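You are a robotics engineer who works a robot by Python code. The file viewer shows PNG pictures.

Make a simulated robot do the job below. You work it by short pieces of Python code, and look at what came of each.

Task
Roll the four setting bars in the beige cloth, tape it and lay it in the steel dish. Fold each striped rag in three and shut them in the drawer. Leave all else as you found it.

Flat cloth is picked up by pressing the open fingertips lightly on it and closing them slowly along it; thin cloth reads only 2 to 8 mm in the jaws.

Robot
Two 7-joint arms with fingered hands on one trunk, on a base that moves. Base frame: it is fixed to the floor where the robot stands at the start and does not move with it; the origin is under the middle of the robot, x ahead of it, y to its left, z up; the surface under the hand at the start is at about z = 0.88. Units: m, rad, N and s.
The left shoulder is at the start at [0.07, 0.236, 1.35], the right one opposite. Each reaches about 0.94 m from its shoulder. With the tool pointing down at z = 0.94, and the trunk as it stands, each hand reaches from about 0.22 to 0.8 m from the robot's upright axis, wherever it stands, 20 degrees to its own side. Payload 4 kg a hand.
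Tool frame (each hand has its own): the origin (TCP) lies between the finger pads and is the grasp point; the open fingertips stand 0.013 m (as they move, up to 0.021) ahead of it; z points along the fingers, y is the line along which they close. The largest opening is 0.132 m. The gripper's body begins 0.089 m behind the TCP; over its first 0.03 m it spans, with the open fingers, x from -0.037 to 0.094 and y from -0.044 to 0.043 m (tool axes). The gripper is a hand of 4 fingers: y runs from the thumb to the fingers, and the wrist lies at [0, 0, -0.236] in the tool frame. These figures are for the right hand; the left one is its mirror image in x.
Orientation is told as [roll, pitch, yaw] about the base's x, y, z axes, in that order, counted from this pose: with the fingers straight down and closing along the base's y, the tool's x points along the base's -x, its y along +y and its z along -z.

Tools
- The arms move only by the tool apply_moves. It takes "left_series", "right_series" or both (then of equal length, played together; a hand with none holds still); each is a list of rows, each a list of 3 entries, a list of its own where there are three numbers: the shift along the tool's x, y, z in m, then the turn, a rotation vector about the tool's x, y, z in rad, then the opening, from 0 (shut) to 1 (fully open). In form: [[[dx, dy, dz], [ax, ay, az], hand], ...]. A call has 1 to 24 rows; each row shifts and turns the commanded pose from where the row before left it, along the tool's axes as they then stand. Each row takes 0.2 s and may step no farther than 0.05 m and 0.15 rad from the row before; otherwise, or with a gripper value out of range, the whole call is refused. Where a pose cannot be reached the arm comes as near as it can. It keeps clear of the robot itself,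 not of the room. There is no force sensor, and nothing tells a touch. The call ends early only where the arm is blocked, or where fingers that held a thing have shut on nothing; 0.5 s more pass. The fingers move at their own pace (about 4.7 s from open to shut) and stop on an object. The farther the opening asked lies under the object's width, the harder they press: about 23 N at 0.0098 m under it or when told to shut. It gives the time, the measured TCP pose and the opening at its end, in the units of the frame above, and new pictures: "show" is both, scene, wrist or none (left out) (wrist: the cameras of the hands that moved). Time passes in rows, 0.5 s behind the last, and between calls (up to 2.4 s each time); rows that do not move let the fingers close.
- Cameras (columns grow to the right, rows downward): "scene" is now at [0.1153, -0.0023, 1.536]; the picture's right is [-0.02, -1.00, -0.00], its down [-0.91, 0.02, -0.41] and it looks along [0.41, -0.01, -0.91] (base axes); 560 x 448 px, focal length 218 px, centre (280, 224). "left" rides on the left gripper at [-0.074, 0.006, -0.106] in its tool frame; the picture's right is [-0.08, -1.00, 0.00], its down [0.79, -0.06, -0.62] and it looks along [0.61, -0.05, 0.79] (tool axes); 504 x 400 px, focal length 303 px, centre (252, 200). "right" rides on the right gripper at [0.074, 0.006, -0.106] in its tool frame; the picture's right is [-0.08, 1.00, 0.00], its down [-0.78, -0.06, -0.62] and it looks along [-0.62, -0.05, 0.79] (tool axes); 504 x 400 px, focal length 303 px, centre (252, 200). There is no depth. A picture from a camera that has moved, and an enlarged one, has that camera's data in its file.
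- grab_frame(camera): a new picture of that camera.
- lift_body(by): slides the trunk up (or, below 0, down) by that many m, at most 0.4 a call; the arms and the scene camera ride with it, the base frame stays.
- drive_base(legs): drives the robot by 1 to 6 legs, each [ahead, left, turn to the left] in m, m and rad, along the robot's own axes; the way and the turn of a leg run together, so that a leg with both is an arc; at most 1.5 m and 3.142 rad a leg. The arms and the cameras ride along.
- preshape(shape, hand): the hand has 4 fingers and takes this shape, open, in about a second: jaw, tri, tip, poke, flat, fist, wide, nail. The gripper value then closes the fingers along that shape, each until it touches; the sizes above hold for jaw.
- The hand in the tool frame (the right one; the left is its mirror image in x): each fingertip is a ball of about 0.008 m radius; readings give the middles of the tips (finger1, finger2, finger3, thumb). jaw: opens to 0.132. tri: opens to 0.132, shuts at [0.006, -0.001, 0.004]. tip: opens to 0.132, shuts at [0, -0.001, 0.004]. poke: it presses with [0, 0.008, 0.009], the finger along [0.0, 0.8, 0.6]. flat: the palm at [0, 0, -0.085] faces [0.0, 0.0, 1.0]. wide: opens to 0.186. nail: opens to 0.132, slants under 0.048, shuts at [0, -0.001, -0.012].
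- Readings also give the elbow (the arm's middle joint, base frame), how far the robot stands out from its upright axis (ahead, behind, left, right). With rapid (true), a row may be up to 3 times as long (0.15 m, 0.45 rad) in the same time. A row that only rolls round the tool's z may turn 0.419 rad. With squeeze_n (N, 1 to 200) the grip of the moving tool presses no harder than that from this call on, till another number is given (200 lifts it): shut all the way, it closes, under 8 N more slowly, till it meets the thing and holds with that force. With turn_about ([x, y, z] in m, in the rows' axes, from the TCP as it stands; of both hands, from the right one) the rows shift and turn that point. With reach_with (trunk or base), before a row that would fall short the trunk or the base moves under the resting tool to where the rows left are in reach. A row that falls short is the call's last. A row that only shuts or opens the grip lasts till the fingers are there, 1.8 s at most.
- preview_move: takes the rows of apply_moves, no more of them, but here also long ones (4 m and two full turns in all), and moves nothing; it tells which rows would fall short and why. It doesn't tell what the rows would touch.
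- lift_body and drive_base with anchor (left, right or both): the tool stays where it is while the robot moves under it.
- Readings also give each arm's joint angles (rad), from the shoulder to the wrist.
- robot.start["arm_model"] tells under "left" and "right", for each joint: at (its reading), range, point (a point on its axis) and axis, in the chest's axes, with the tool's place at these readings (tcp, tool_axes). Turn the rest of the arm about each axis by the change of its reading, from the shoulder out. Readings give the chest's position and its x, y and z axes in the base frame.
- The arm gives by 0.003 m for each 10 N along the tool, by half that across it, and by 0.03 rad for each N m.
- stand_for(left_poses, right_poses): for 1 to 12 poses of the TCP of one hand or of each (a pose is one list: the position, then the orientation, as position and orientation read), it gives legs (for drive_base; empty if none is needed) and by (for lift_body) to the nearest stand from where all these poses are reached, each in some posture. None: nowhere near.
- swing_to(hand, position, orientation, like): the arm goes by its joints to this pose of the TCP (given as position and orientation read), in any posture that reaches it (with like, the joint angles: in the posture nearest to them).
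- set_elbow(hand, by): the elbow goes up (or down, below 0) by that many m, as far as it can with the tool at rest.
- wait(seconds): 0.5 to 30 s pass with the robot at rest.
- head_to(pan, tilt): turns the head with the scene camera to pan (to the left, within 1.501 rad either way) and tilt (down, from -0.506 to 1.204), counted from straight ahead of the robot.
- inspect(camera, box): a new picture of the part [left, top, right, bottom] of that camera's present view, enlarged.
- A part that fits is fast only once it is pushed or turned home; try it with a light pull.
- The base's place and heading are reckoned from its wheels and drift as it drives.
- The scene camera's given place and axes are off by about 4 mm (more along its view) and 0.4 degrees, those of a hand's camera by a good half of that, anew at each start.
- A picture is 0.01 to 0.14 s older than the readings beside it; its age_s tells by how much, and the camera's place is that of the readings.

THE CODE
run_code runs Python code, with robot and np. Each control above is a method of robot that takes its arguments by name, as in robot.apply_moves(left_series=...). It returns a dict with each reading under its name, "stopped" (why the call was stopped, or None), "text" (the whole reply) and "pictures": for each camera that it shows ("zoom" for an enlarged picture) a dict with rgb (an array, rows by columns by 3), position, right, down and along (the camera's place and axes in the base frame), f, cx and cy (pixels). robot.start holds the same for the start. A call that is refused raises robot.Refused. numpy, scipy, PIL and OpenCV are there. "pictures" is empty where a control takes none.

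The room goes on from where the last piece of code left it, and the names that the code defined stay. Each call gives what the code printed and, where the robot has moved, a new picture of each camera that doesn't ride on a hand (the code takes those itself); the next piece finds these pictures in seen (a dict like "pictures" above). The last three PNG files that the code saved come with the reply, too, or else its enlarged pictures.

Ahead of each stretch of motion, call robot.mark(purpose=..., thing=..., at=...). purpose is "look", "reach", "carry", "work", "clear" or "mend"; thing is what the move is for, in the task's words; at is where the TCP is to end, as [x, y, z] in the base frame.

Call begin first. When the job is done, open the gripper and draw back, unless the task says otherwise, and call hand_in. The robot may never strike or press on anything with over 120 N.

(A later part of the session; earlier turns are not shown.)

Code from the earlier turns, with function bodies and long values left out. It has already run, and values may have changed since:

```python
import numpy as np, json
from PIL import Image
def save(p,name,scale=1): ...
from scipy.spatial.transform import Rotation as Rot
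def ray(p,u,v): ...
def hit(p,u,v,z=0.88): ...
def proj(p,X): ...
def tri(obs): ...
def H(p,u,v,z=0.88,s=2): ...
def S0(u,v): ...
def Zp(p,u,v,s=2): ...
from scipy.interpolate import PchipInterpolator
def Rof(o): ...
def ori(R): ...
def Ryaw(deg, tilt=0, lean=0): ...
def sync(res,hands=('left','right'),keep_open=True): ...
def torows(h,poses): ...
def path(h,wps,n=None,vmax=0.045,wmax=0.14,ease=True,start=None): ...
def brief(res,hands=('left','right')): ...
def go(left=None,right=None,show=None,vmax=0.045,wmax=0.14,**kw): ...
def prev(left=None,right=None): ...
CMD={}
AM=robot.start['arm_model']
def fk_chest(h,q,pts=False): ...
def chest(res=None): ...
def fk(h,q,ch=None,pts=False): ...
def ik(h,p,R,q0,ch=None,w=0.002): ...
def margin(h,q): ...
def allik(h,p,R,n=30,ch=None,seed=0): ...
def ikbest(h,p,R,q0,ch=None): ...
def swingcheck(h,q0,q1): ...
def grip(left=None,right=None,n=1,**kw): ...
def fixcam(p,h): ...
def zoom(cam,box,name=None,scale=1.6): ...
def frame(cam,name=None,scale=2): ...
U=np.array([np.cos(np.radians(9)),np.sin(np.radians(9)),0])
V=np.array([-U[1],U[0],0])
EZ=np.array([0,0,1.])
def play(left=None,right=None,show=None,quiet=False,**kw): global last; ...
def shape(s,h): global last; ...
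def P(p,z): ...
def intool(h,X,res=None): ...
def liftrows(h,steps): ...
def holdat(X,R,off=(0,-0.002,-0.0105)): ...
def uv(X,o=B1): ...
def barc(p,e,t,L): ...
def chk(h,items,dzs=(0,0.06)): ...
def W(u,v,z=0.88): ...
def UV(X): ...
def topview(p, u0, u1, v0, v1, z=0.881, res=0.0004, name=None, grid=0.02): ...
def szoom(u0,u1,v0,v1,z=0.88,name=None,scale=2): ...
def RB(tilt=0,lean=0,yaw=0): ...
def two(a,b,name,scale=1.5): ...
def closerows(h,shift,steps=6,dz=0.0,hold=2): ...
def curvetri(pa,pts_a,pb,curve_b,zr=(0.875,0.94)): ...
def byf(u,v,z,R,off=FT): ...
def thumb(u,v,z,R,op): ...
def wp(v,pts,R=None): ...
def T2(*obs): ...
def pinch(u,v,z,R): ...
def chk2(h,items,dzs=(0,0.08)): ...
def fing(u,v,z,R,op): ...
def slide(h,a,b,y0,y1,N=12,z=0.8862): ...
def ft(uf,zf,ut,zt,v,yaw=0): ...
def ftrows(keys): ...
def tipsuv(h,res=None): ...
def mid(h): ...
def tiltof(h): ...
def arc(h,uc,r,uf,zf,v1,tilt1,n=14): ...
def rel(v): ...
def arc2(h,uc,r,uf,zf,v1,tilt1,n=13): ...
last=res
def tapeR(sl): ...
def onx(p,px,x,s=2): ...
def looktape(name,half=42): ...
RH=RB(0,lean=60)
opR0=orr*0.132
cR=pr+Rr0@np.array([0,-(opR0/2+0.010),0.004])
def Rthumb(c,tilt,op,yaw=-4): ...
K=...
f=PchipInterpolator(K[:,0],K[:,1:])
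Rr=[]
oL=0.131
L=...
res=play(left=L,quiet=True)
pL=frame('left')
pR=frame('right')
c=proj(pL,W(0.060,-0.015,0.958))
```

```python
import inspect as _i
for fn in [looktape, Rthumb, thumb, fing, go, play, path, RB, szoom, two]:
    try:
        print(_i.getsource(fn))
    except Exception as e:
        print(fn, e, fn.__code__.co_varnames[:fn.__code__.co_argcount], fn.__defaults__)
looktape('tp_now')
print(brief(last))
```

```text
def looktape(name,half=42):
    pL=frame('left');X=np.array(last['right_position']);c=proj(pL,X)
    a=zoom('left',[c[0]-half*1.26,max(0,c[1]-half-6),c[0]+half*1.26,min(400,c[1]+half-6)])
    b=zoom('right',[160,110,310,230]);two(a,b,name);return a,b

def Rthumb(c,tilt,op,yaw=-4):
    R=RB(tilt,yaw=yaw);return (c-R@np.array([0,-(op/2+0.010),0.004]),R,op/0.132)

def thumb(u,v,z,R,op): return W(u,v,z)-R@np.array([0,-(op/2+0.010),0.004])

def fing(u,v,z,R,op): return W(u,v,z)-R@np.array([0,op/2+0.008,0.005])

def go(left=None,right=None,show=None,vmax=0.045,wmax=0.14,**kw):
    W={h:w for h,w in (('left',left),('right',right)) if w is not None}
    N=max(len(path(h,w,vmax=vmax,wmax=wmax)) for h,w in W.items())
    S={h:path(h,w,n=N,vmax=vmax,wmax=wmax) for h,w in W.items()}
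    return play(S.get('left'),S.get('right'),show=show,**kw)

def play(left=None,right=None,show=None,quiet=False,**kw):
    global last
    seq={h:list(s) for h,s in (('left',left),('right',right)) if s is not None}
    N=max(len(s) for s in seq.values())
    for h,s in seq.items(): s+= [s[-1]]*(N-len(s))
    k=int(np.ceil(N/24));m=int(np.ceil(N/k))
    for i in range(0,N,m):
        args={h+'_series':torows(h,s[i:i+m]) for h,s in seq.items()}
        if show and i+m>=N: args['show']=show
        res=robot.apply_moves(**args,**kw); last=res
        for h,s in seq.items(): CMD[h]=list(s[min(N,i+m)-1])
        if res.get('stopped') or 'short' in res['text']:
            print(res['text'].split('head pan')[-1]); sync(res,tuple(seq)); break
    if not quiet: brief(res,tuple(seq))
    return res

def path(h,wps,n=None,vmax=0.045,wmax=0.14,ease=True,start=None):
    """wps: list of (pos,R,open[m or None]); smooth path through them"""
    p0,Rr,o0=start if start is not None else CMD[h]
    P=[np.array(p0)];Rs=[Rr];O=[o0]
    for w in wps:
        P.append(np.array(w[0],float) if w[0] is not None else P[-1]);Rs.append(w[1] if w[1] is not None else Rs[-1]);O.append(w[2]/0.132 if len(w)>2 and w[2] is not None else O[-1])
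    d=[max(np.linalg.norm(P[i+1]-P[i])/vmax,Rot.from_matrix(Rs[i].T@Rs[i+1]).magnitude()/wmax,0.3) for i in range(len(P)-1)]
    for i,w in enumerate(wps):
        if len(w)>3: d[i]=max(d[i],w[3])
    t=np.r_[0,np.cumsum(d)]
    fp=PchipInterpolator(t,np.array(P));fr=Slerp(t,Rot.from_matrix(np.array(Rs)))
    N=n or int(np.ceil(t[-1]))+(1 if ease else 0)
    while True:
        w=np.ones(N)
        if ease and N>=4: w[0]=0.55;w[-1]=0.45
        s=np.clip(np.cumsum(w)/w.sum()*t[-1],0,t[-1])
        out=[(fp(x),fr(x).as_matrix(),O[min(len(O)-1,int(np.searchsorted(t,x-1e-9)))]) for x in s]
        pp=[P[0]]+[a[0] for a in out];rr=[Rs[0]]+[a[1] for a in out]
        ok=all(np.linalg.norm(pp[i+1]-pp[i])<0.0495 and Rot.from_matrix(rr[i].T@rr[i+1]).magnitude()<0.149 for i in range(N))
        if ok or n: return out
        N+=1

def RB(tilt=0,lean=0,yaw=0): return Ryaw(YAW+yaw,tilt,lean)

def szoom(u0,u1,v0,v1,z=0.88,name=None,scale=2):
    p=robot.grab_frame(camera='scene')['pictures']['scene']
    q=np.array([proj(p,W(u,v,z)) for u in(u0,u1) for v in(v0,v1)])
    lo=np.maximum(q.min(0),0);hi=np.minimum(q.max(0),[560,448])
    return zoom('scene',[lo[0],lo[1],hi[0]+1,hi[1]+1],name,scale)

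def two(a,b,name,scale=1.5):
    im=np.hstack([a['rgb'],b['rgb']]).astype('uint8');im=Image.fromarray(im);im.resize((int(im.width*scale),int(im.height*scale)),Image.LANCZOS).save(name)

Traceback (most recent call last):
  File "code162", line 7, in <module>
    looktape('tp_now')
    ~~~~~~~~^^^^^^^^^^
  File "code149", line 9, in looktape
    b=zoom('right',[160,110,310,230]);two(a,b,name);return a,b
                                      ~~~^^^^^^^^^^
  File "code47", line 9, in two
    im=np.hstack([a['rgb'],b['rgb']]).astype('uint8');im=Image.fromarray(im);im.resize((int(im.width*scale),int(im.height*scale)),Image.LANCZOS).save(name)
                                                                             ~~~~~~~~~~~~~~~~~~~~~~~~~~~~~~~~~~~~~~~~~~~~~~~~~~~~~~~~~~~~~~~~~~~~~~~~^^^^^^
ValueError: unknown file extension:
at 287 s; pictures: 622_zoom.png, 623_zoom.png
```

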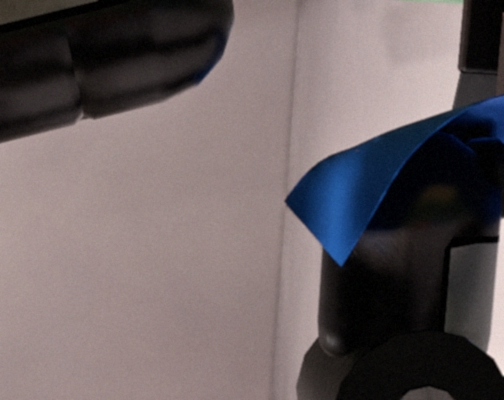

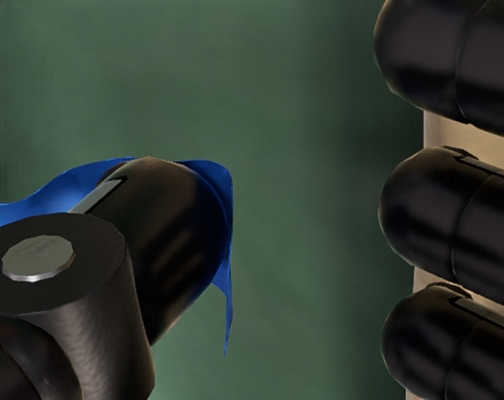

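```python
pL=frame('left','L.png');pR=frame('right','R.png')
two(pL,pR,'LR.png')
a=szoom(-0.08,0.16,-0.12,0.10,z=0.95,name='S.png')
print(last['text'])
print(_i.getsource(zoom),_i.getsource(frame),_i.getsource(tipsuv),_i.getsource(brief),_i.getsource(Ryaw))
```

```text
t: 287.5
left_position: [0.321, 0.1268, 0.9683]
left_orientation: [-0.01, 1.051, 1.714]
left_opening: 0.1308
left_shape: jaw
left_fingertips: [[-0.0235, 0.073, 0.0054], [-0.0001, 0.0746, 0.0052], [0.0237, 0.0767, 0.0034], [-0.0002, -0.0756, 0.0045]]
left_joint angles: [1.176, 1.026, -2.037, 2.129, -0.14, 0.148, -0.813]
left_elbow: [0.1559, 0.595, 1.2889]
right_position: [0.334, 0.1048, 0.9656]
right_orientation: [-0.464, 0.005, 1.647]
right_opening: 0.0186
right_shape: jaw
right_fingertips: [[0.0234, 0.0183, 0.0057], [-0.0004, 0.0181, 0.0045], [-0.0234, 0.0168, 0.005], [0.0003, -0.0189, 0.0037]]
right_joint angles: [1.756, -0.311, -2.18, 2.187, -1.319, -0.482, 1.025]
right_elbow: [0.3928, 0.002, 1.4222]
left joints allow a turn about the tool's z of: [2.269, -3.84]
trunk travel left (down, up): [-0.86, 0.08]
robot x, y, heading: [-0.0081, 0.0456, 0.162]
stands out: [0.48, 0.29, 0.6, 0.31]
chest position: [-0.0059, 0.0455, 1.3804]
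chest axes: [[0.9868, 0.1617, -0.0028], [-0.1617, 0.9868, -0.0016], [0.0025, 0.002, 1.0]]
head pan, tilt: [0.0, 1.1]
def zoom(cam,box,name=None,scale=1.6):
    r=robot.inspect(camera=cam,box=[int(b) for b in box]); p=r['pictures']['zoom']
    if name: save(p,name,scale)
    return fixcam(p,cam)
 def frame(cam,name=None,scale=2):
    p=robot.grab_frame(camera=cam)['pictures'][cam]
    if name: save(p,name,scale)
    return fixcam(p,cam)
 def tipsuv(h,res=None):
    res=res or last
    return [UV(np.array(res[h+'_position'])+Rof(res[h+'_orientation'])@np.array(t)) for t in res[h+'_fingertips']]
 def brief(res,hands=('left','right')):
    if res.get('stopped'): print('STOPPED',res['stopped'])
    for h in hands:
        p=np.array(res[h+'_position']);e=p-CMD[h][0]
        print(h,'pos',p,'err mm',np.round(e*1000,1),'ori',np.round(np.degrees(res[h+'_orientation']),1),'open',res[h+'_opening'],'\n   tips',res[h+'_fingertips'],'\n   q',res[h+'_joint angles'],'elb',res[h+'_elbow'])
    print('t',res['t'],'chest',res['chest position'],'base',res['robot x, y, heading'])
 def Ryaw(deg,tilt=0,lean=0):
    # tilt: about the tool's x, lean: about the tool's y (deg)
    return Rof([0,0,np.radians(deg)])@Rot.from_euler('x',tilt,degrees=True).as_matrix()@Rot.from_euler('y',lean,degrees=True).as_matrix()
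at 287 s; pictures: R.png, LR.png, S.png
```

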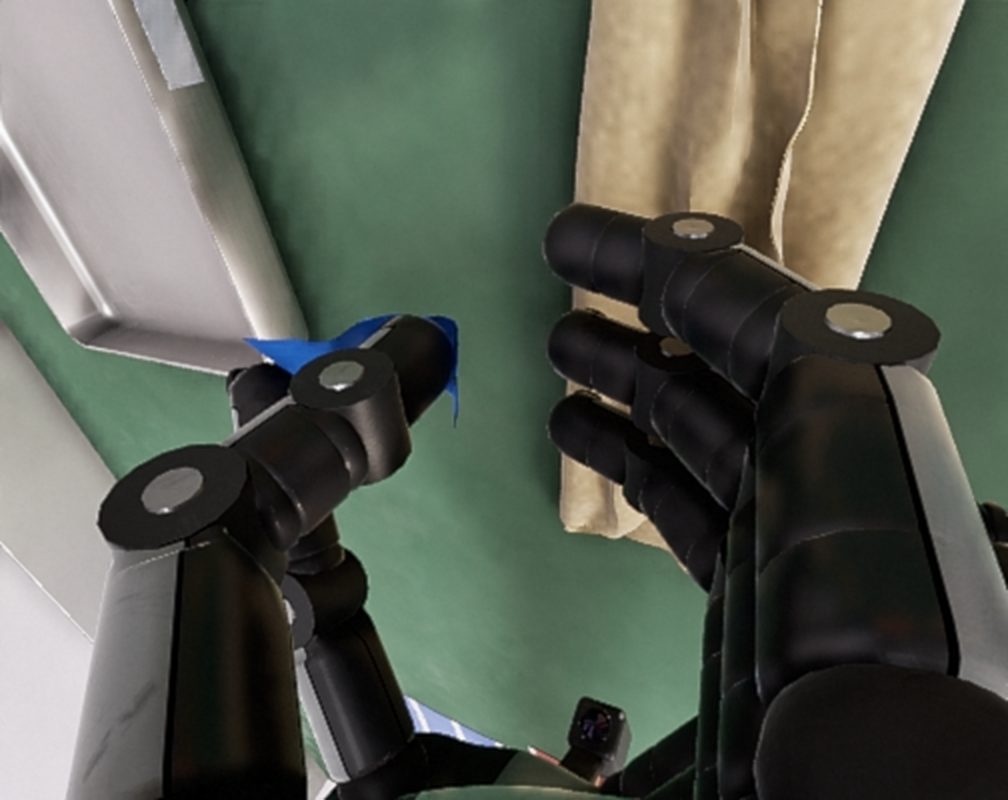

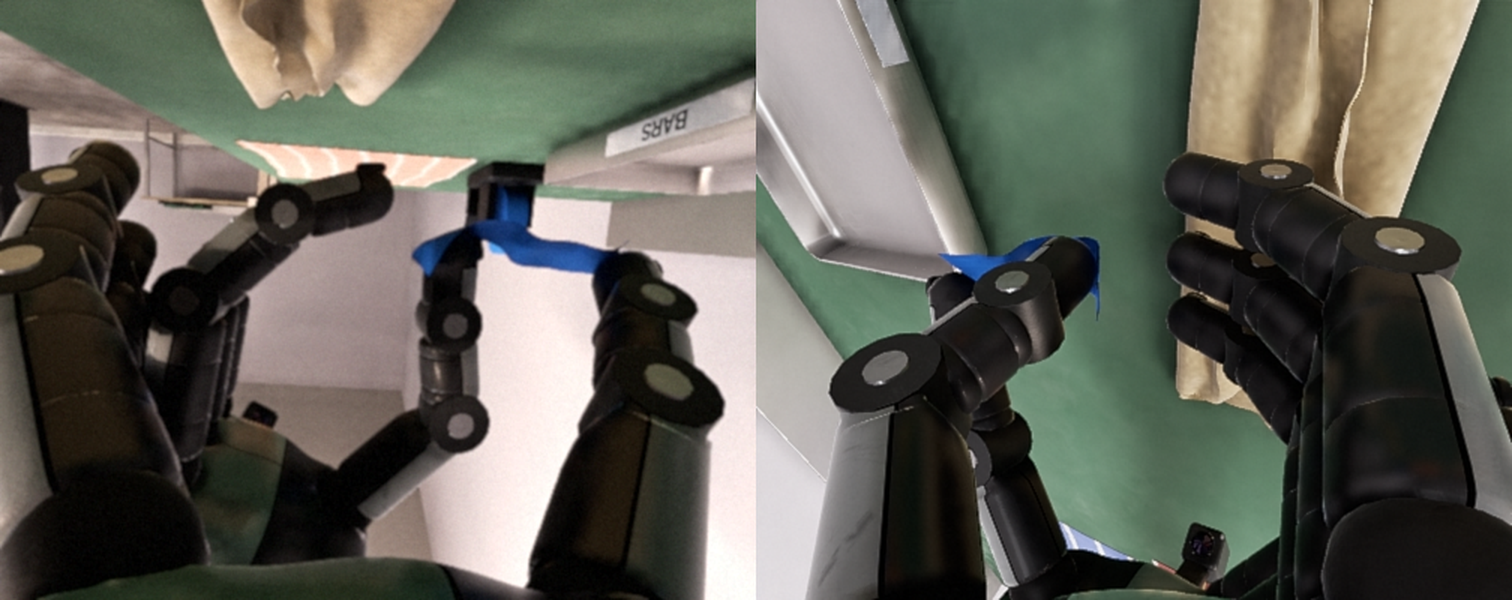

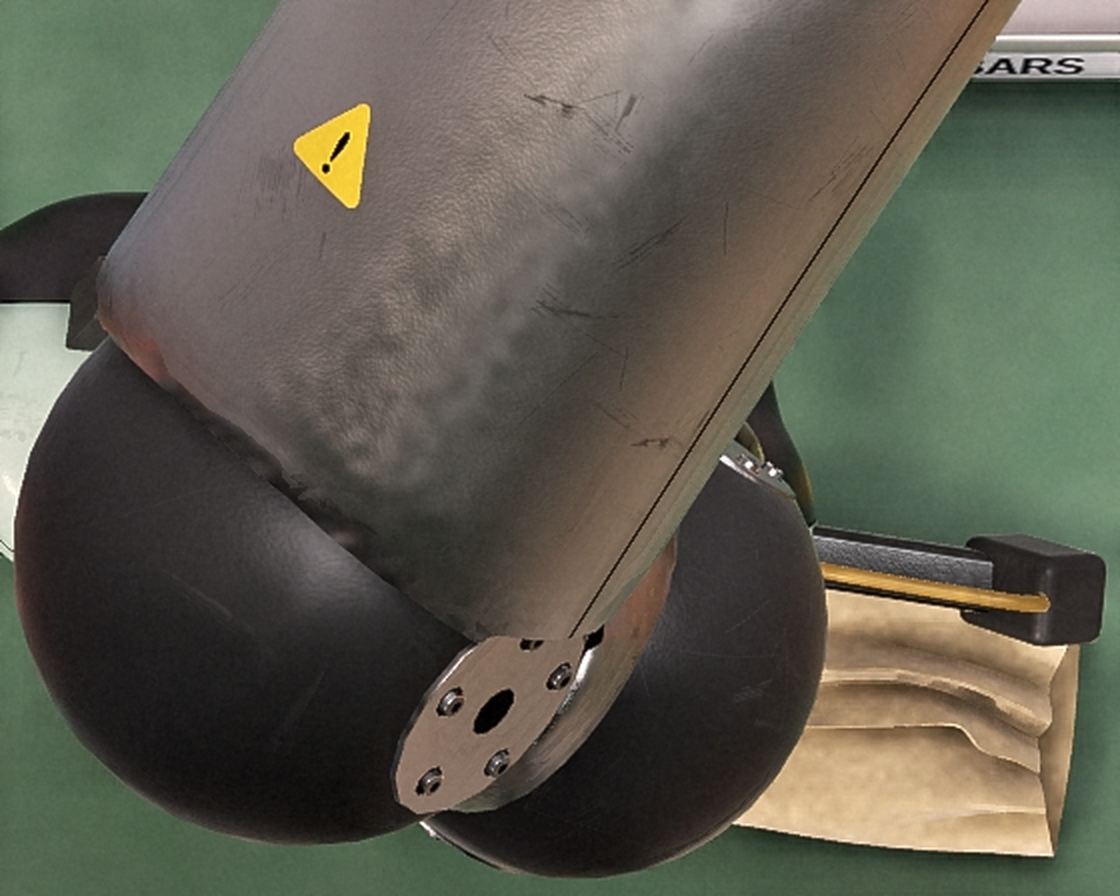

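```python
a=zoom('left',[262,115,462,235]);b=zoom('right',[110,130,250,230])
im=Image.fromarray(a['rgb'].astype('uint8')).rotate(180);im=im.resize((im.width*2,im.height*2),Image.LANCZOS);im.save('A.png')
save(b,'B.png',2)
print(np.round(np.array(tipsuv('left'))*1000,1),np.round(np.array(tipsuv('right'))*1000,1))
```

```text
[[-57.8   6.8 944.9]
 [-59.5  -4.6 965.3]
 [-61.8 -14.9 986.8]
 [ 90.7  -4.8 966.3]] [[  8.8 -46.6 952.4]
 [ 10.4 -22.8 953.5]
 [ 13.6  -0.  953.5]
 [ 43.  -26.1 970.8]]
at 287 s; pictures: A.png, B.png
```

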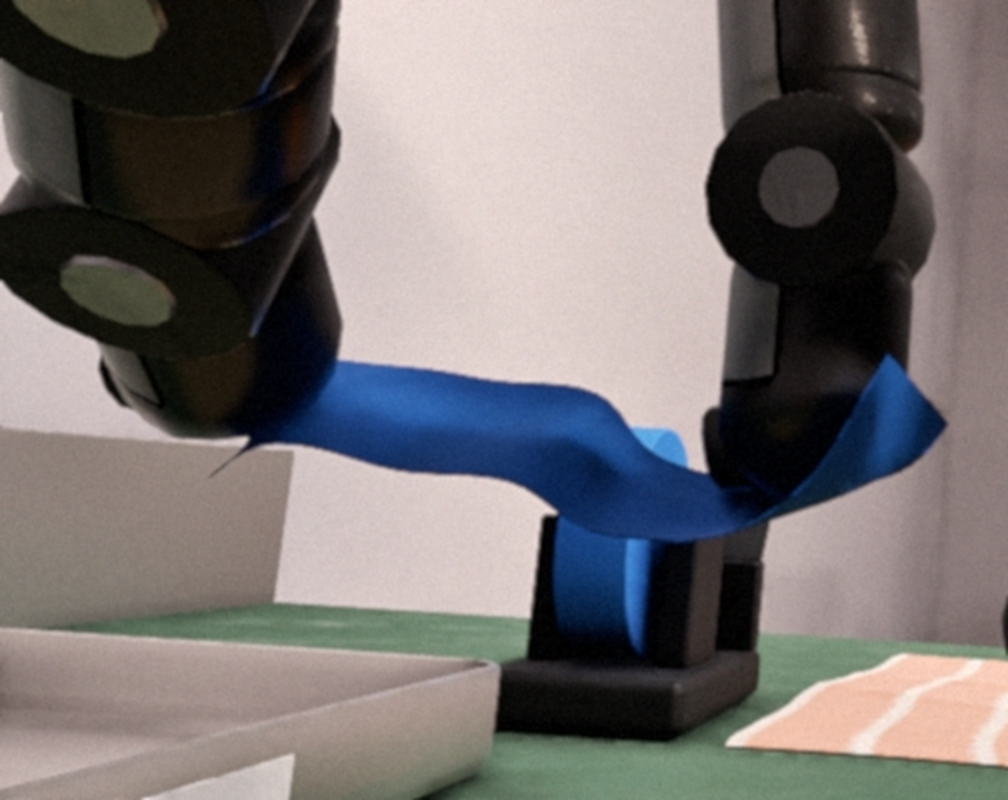

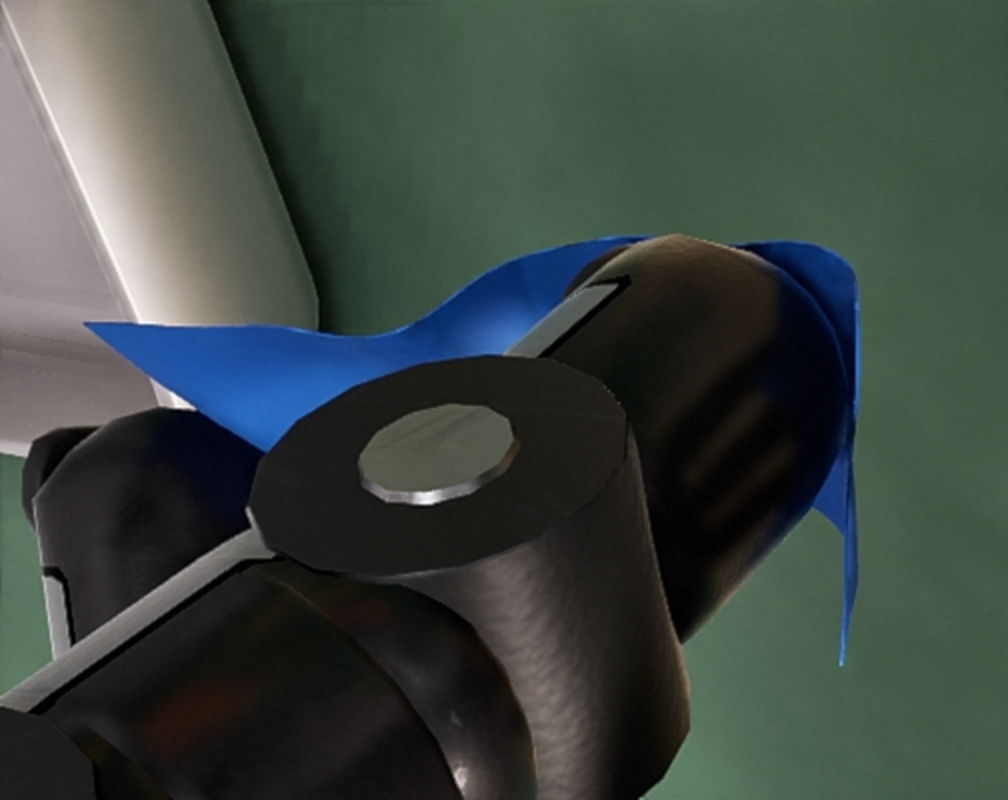

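```python
def looktape2(name='tp.png',boxL=None,boxR=(110,130,250,242)):
    pL=frame('left');X=W(*tipsuv('right')[3]);c=proj(pL,X)
    boxL=boxL or [max(0,c[0]-45),max(0,c[1]-60),min(504,c[0]+145),min(400,c[1]+92)]
    a=zoom('left',boxL);b=zoom('right',boxR)
    A=np.array(Image.fromarray(a['rgb'].astype('uint8')).rotate(180));B=b['rgb'].astype('uint8')
    h=max(A.shape[0],B.shape[0]);pad=lambda x:np.pad(x,((0,h-x.shape[0]),(0,0),(0,0)))
    im=Image.fromarray(np.hstack([pad(A),pad(B)]));im.resize((int(im.width*1.6),int(im.height*1.6)),Image.LANCZOS).save(name);return a,b
pe=thumb(0.105,-0.001,0.960,RH,0.131)
robot.mark(purpose='mend',thing='tape',at=[float(x) for x in pe])
rows=[(thumb(0.097+0.008*s,-0.003+0.002*s,0.966-0.006*s,RH,0.131),RH,0.131/0.132) for s in np.linspace(0,1,8)[1:]]
r=play(left=rows,quiet=True)
print(np.round(np.array(tipsuv('left'))*1000,1)[3],np.round(np.array(tipsuv('right'))*1000,1)[3])
a,b=looktape2()
```

```text
[ 94.6  -3.7 961.6] [ 47.8 -27.2 969.2]
at 289 s; pictures: scene, tp.png
```

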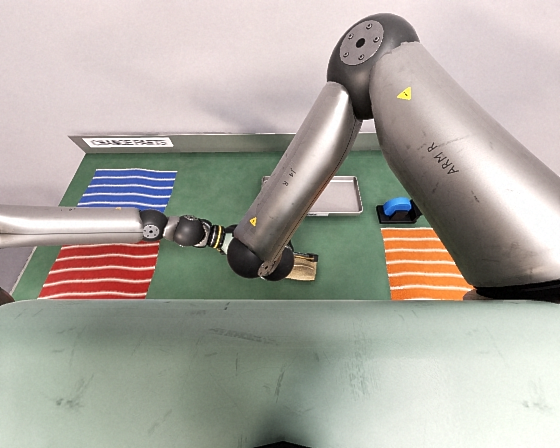

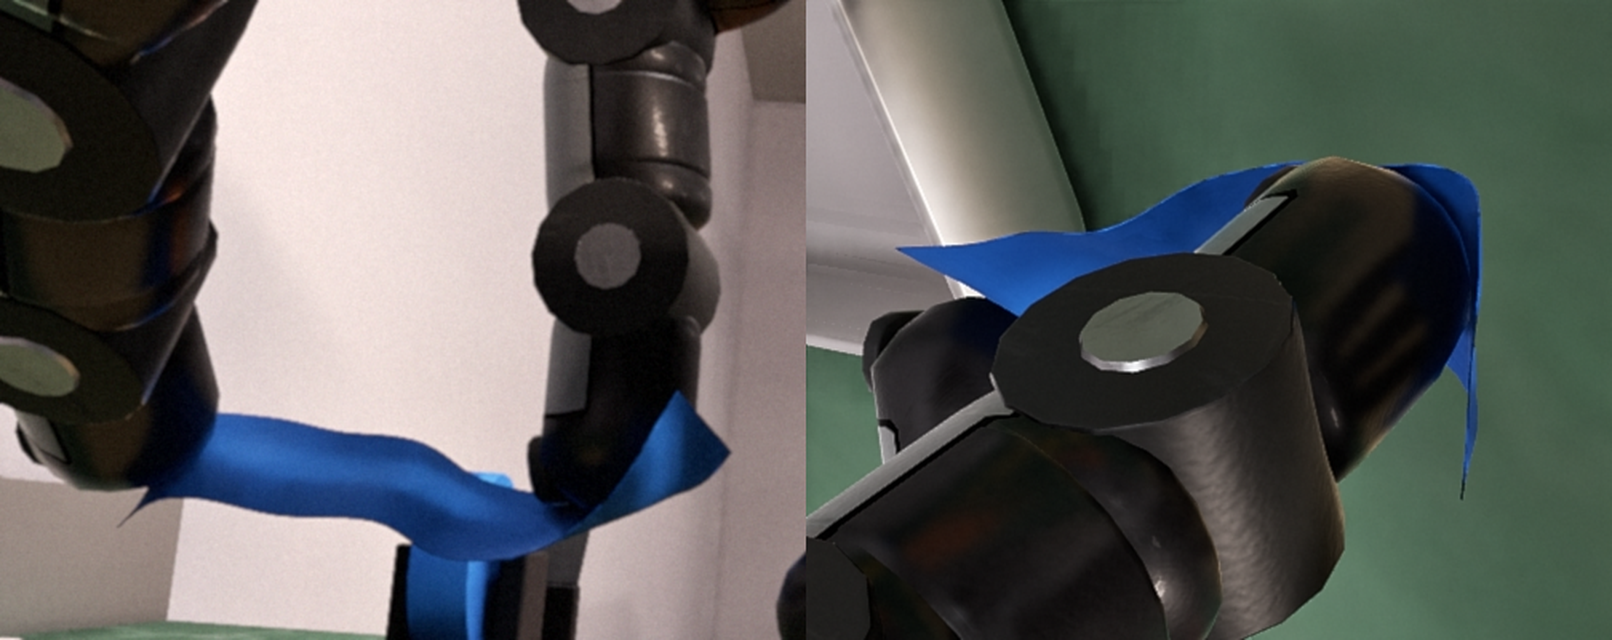

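```python
print(UV(cR)*1000, UV(CMD['right'][0])*1000, UV(np.array(last['right_position']))*1000)
print(UV(CMD['left'][0])*1000, UV(np.array(last['left_position']))*1000)
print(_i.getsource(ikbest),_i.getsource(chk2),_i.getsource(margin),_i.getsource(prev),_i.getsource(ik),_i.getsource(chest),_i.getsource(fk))
pL=frame('left','L.png')
```

```text
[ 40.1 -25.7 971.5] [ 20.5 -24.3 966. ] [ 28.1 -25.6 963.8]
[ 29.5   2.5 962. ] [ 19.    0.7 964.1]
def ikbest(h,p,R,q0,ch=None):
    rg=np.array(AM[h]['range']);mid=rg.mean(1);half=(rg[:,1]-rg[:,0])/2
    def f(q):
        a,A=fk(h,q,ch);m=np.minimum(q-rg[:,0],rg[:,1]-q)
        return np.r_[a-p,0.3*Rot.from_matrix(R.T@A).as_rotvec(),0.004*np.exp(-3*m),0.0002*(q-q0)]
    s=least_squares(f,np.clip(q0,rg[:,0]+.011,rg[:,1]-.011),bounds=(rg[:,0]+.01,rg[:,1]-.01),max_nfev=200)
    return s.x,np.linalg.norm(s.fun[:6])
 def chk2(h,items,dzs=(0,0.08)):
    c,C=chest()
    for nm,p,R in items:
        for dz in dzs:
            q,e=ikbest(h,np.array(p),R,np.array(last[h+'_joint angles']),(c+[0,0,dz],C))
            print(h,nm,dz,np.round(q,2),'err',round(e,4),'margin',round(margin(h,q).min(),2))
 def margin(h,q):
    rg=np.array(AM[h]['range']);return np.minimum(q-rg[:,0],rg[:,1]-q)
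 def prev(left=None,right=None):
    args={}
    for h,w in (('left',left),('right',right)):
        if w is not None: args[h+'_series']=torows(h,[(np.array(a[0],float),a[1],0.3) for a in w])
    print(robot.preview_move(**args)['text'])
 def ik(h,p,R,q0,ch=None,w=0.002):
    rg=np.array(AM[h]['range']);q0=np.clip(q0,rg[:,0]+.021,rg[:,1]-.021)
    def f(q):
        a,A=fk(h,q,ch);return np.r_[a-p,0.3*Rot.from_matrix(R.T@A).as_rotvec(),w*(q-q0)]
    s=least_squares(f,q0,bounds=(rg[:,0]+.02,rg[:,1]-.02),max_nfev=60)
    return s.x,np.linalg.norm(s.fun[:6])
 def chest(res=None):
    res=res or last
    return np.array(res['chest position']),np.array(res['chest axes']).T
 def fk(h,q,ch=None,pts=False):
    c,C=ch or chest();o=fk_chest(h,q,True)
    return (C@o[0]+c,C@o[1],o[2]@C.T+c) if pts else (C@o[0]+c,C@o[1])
at 289 s; pictures: L.png
```

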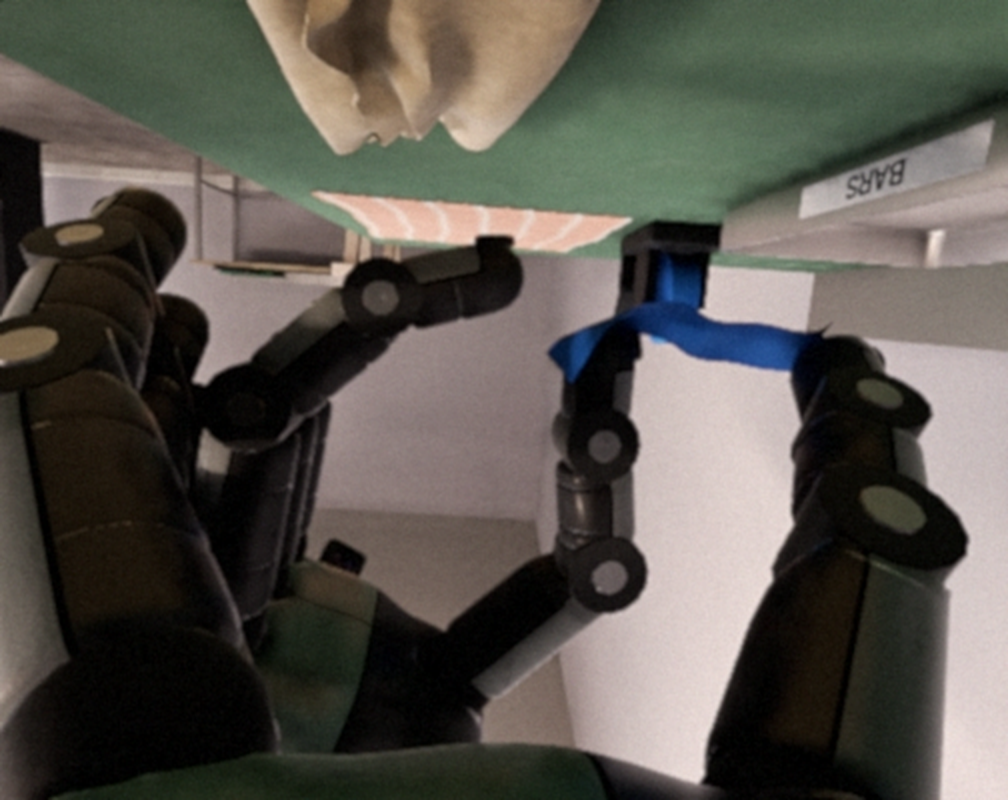

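```python
RH2=RB(0,lean=60,yaw=-22)
pe=thumb(0.089,-0.003,0.963,RH2,0.131)
chk2('left',[('y',pe,RH2),('y2',thumb(0.11,0.0,0.955,RH2,0.131),RH2)],dzs=(0,))
robot.mark(purpose='mend',thing='tape',at=[float(x) for x in pe])
rows=[]
for u,y,z in [(0.101,0,0.9605),(0.094,-1,0.9615),(0.089,-3,0.9625),(0.087,-7,0.963),(0.087,-12,0.963),(0.087,-17,0.963),(0.088,-20.5,0.963),(0.089,-22,0.963)]:
    R_=RB(0,lean=60,yaw=y);rows.append((thumb(u,-0.003,z,R_,0.131),R_,0.131/0.132))
r=play(left=rows,quiet=True)
print(np.round(np.array(tipsuv('left'))*1000,1),np.round(np.array(tipsuv('right'))*1000,1)[3])
a,b=looktape2()
```

```text
left y 0 [ 1.07  0.94 -1.69  1.87 -0.67  0.52 -1.08] err 0.0 margin 0.64
left y2 0 [ 1.1   0.9  -1.71  1.79 -0.67  0.57 -1.09] err 0.0 margin 0.73
[[-45.1  62.  943.1]
 [-50.9  52.  963.5]
 [-52.9  40.3 982.6]
 [ 88.5  -3.9 963.8]] [ 39.5 -24.8 970.7]
at 291 s; pictures: scene, tp.png
```

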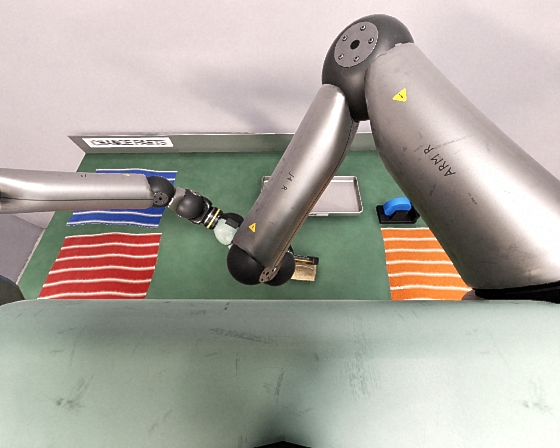

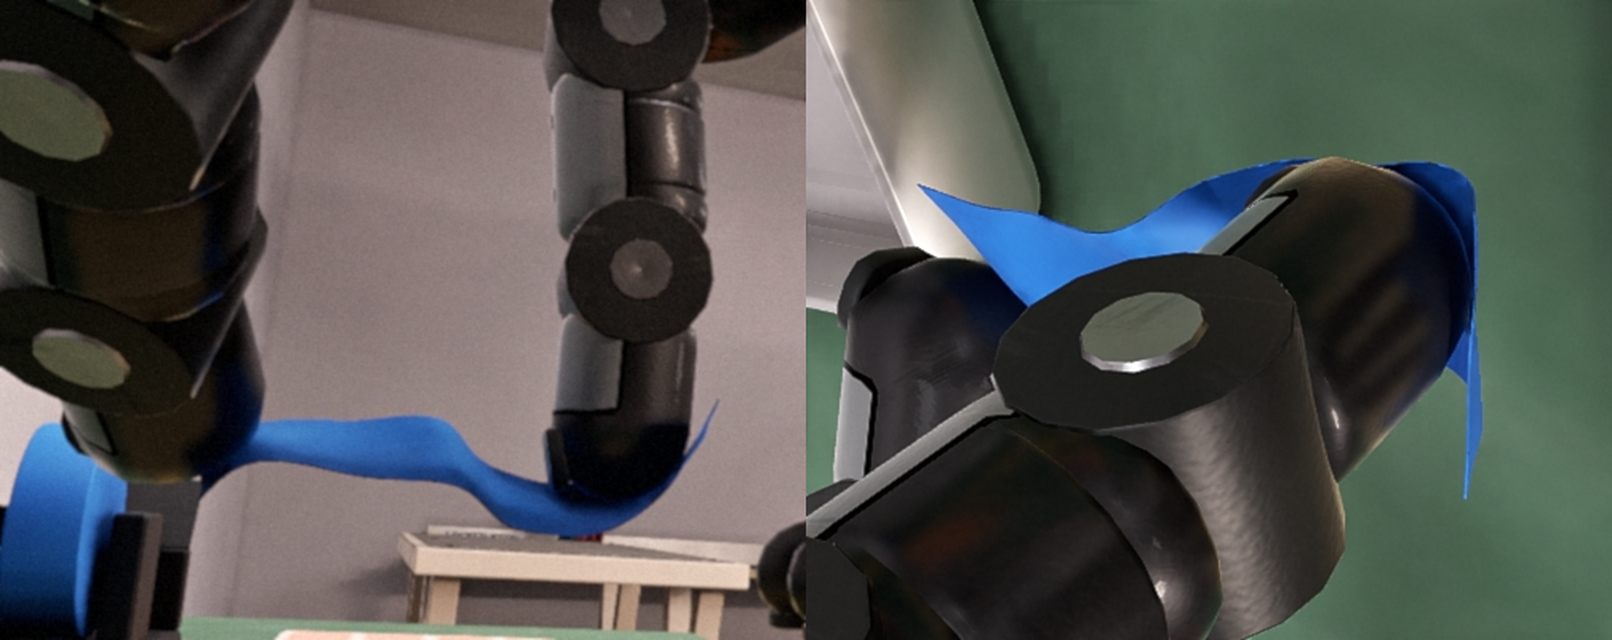

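```python
pe=thumb(0.098,-0.001,0.954,RH2,0.131)
robot.mark(purpose='mend',thing='tape',at=[float(x) for x in pe])
rows=[(thumb(0.089+0.009*s,-0.003+0.002*s,0.963-0.009*s,RH2,0.131),RH2,0.131/0.132) for s in np.linspace(0,1,8)[1:]]
r=play(left=rows,quiet=True)
print(np.round(np.array(tipsuv('left'))*1000,1)[3],np.round(np.array(tipsuv('right'))*1000,1)[3])
a,b=looktape2()
```

```text
[ 97.1  -1.5 954.8] [ 39.5 -24.7 970.7]
at 294 s; pictures: scene, tp.png
```

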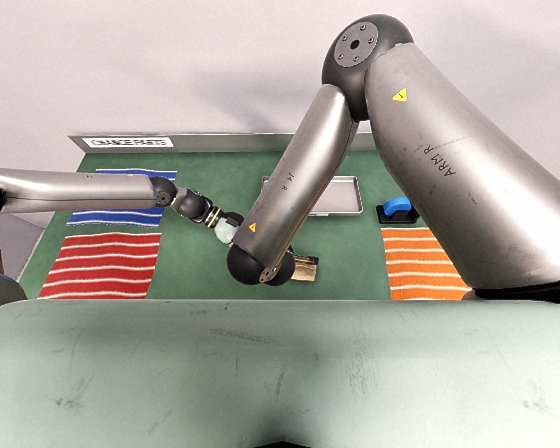

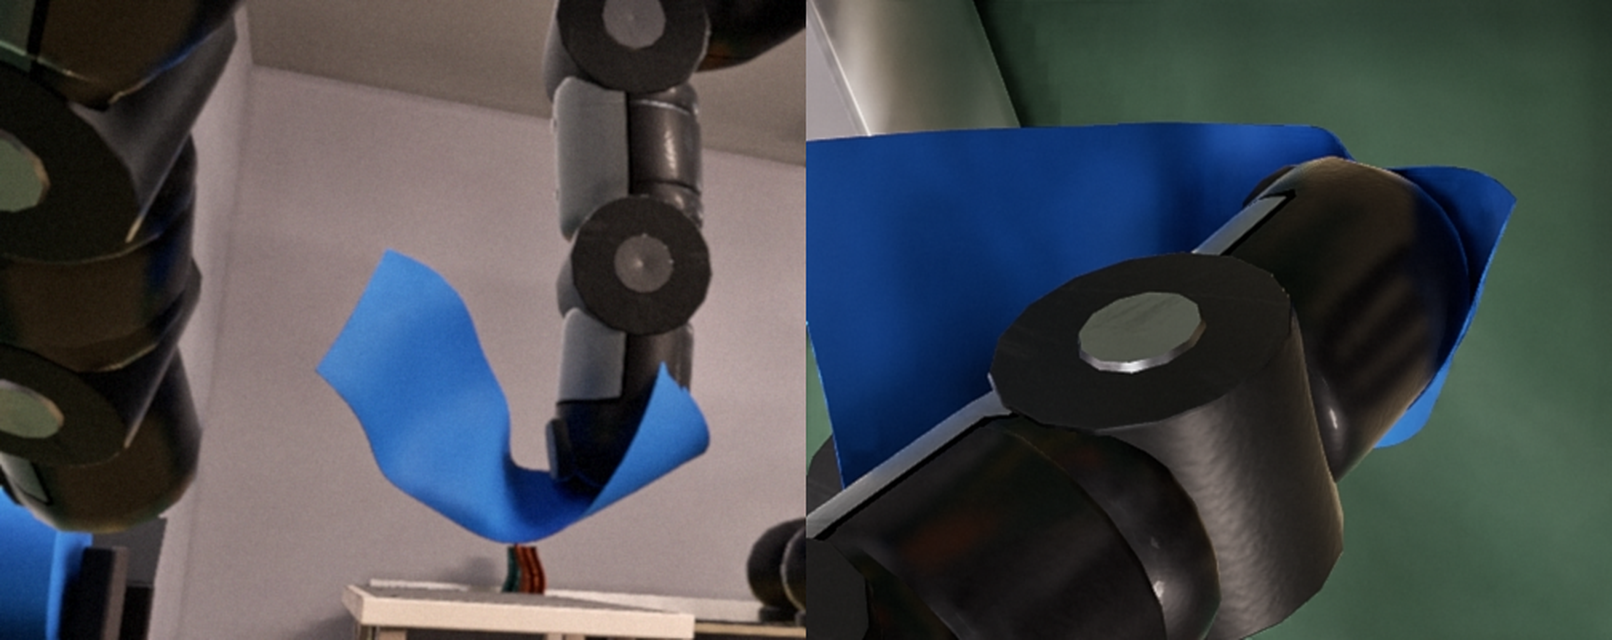

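```python
pL=frame('left');X=W(*tipsuv('right')[3]);c=proj(pL,X)
a=zoom('left',[c[0]-40,c[1]-45,c[0]+100,c[1]+67],'A.png',2)
b=zoom('right',[60,110,260,270],'B.png',2)
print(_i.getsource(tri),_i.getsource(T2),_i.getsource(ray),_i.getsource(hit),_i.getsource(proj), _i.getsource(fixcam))
```

```text
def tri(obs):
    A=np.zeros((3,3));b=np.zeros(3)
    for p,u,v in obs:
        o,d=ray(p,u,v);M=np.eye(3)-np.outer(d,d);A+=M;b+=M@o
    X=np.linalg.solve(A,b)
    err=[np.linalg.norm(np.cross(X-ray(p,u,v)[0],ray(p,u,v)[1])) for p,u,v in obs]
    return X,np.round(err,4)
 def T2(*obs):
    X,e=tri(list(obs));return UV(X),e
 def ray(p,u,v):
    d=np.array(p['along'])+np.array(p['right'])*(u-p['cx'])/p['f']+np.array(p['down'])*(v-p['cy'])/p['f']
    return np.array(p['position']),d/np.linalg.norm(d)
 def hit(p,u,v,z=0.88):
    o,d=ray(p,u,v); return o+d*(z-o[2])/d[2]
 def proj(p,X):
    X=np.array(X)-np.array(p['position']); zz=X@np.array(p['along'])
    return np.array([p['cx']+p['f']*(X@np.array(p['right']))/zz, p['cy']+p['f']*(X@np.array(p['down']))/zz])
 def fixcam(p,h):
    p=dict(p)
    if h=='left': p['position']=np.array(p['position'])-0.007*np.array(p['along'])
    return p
at 294 s; pictures: A.png, B.png
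```

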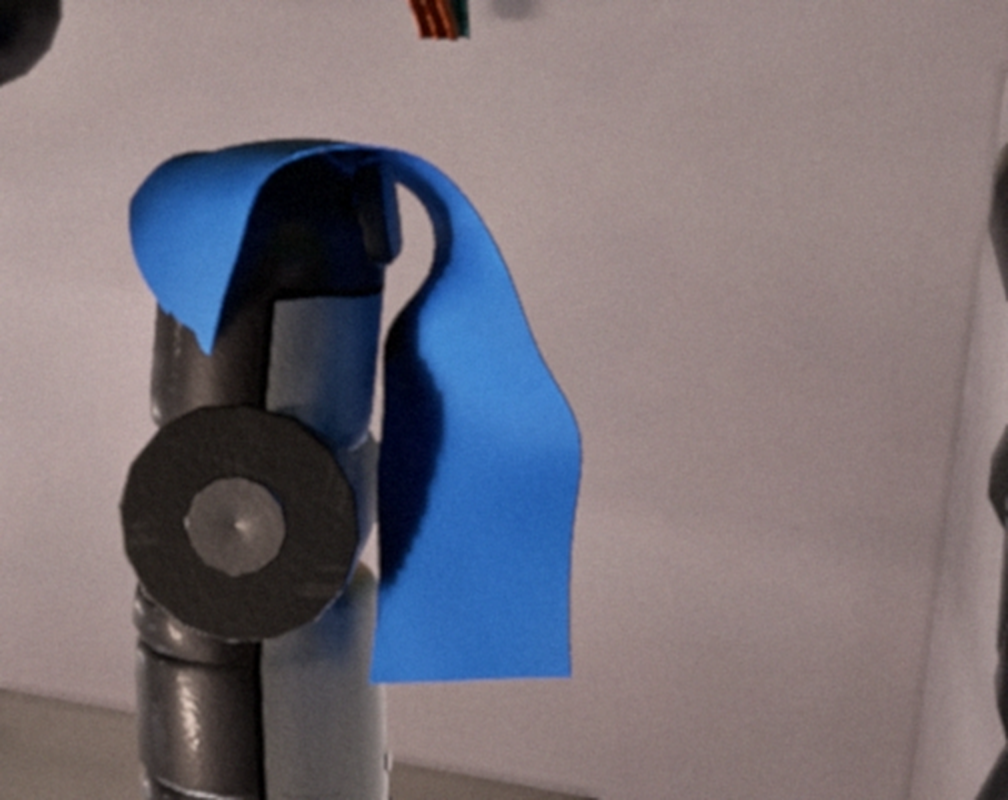

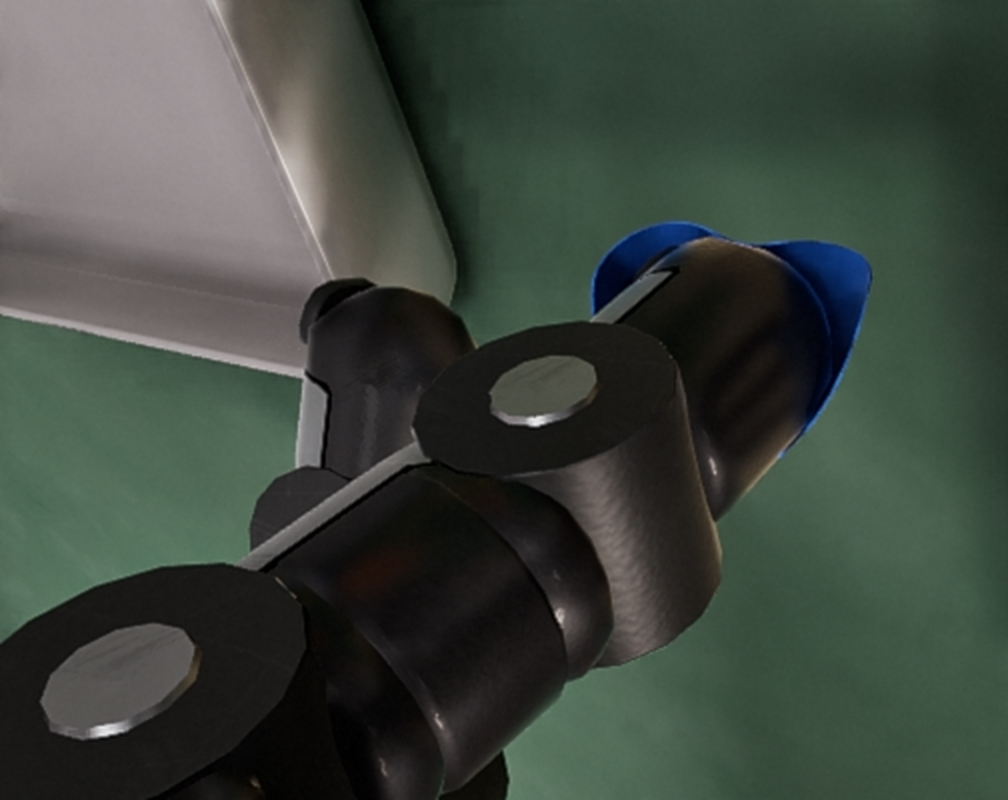

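```python
pLa=a;pRa=b
Rr=Rof(last['right_orientation']);pr=np.array(last['right_position'])
tb=pr+Rr@np.array(last['right_fingertips'][3])
print('thumb',UV(tb)*1000,'proj',proj(pLa,tb)*2,'cam',UV(np.array(pLa['position']))*1000, 'rcam',UV(np.array(pRa['position']))*1000)
def rayuv(p,x,y,ds):
    o,d=ray(p,x/2,y/2);return [np.round(UV(o+d*t)*1000,1) for t in ds]
D=np.linalg.norm(tb-np.array(pLa['position']));print(D)
for nm,(x,y) in dict(C1=(372,682),C2=(570,677),bend=(580,440),knuck=(238,525),tipb=(290,225),short=(208,352)).items():
    print(nm,rayuv(pLa,x,y,[D-0.03,D-0.02,D-0.01,D,D+0.01]))
pL2=frame('left','L.png');a2=zoom('left',[c[0]-40,c[1]-45,c[0]+100,c[1]+67],'A.png',2)
```

```text
thumb [ 39.5 -24.7 970.7] proj [291.9921 321.5183] cam [ 73.9 158.2 943.4] rcam [ -38.4  -93.3 1057.7]
0.18810144201546686
C1 [array([ 53.7,   8.7, 990.6]), array([ 52.5,  -0.8, 993.6]), array([ 51.2, -10.2, 996.6]), array([ 49.9, -19.7, 999.6]), array([  48.6,  -29.2, 1002.5])]
C2 [array([ 66.9,   6.8, 988.4]), array([ 66.5,  -2.8, 991.3]), array([ 66.1, -12.3, 994.1]), array([ 65.6, -21.9, 997. ]), array([ 65.2, -31.5, 999.8])]
bend [array([ 65.7,   3. , 972.5]), array([ 65.2,  -6.8, 974.3]), array([ 64.6, -16.6, 976.2]), array([ 64.1, -26.4, 978. ]), array([ 63.6, -36.2, 979.9])]
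knuck [array([ 43. ,   7.8, 981. ]), array([ 41.1,  -1.7, 983.4]), array([ 39.1, -11.3, 985.7]), array([ 37.2, -20.8, 988.1]), array([ 35.2, -30.3, 990.5])]
tipb [array([ 44.1,   3.8, 959.4]), array([ 42.2,  -6. , 960.5]), array([ 40.3, -15.8, 961.5]), array([ 38.4, -25.5, 962.5]), array([ 36.5, -35.3, 963.5])]
short [array([ 39.4,   6.1, 969. ]), array([ 37.2,  -3.6, 970.6]), array([ 35. , -13.2, 972.3]), array([ 32.8, -22.8, 973.9]), array([ 30.6, -32.4, 975.5])]
at 294 s; pictures: L.png, A.png
```

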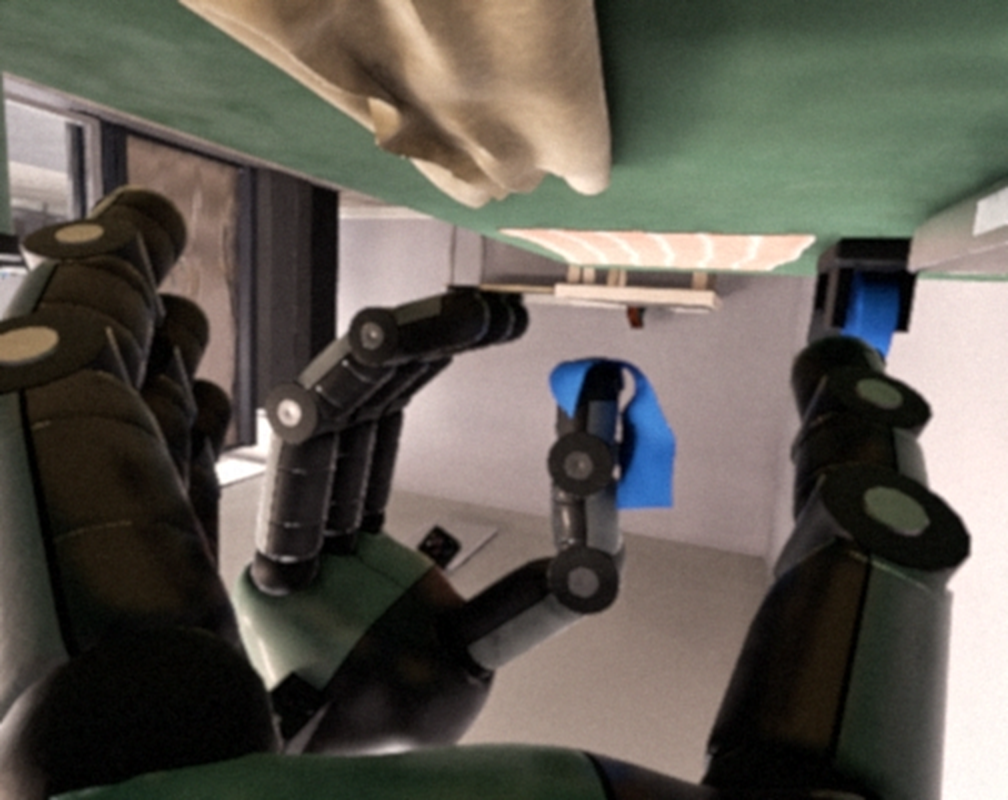

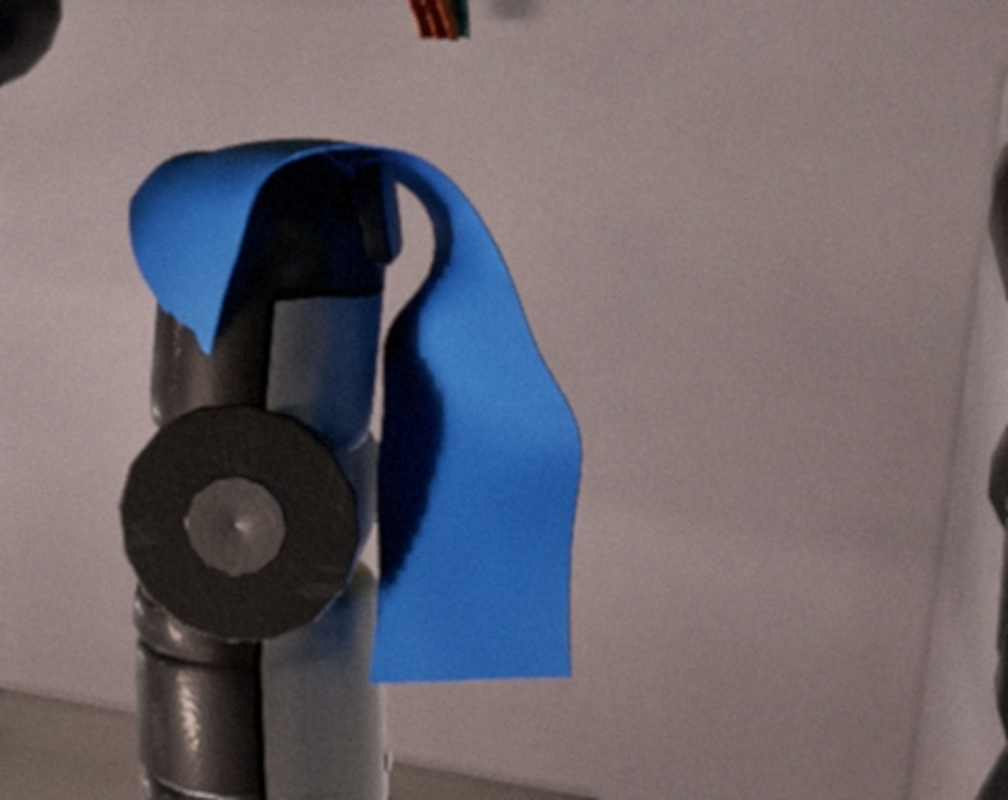

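```python
M=np.c_[U,V,EZ]   # bench axes in base
Rcur=RB(27,yaw=-4)
# thumb frame now (b,l,d) in base
b0=M@np.array([np.cos(np.radians(-4)),np.sin(np.radians(-4)),0]);l0=M@np.array([-np.sin(np.radians(-4)),np.cos(np.radians(-4)),0]);d0=-EZ
F0=np.c_[b0,l0,d0];Ft=Rcur.T@F0   # thumb frame in tool
print(np.round(Ft,3))
def RV(rho,el,yaw=0):
    r,e,y=np.radians([rho,el,yaw])
    d=np.array([np.cos(e),0,-np.sin(e)]);zp=np.array([np.sin(e),0,np.cos(e)]);v=np.array([0,1.,0])
    b=np.cos(r)*v-np.sin(r)*zp;l=-np.sin(r)*v-np.cos(r)*zp
    F=M@Rot.from_euler('z',y).as_matrix()@np.c_[b,l,d]
    return F@Ft.T
def Rth(c,R,op=0.02): return (np.array(c)-R@np.array([0,-(op/2+0.010),0.004]),R,op/0.132)
Rv=RV(30,8,-7);print(np.round(M.T@Rv,2))
pv=Rth(W(-0.008,-0.03,0.915),Rv)[0]
c_,C_=chest()
print(np.round(AM['right']['range'],2))
rng=np.random.default_rng(0)
for du in (0,-0.13,-0.22):
  for dz in (0,-0.1):
    ch=(c_+du*U+[0,0,dz],C_);sols=[]
    for k in range(12):
        q0=np.array(last['right_joint angles']) if k==0 else np.array([rng.uniform(*r) for r in AM['right']['range']])
        q,e=ikbest('right',pv,Rv,q0,ch)
        if e<0.002 and not any(np.abs(q-s).max()<0.3 for s in sols):
            sols.append(q);pts=fk('right',q,ch,True)[2]
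            print(du,dz,k,np.round(q,2),'m',round(margin('right',q).min(),2),'elbow',np.round(UV(pts[3]),2))
```

```text
[[ 0.    -1.     0.   ]
 [-0.891 -0.     0.454]
 [ 0.454  0.     0.891]]
[[ 0.18  0.41  0.89]
 [ 0.48 -0.83  0.29]
 [ 0.86  0.38 -0.35]]
[[-1.15  2.97]
 [-0.4   2.57]
 [-2.57  2.57]
 [ 0.03  2.51]
 [-1.47  1.47]
 [-2.01  2.01]
 [-3.    3.  ]]
0 0 4 [-0.5   0.45 -1.07  2.07  0.83 -0.1   1.08] m 0.44 elbow [-0.4  -0.39  1.09]
0 -0.1 2 [-0.54  0.44 -1.13  2.38  0.92 -0.23  0.79] m 0.13 elbow [-0.41 -0.39  1.  ]
-0.13 0 0 [ 1.25  0.04 -2.45  1.92 -1.17 -1.8  -1.65] m 0.12 elbow [-0.06 -0.26  1.25]
-0.13 0 5 [-0.23  0.39 -0.94  1.97  0.66 -0.33  1.22] m 0.55 elbow [-0.44 -0.37  1.06]
-0.13 -0.1 0 [ 1.38  0.26 -2.23  2.24 -1.   -1.78 -2.06] m 0.22 elbow [-0.05 -0.33  1.2 ]
-0.13 -0.1 2 [-0.18  0.4  -1.    2.25  0.81 -0.57  1.01] m 0.26 elbow [-0.43 -0.38  0.95]
-0.22 0 1 [ 0.13  0.45 -1.1   1.8   0.67 -0.48  1.5 ] m 0.71 elbow [-0.42 -0.39  1.06]
-0.22 -0.1 0 [ 1.72 -0.09 -2.55  2.05 -1.05 -1.45 -1.51] m 0.02 elbow [-0.13 -0.21  1.31]
-0.22 -0.1 3 [ 0.07  0.42 -0.94  2.08  0.64 -0.7   1.29] m 0.43 elbow [-0.43 -0.38  0.96]
at 294 s; pictures: none, as the robot has not moved
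```

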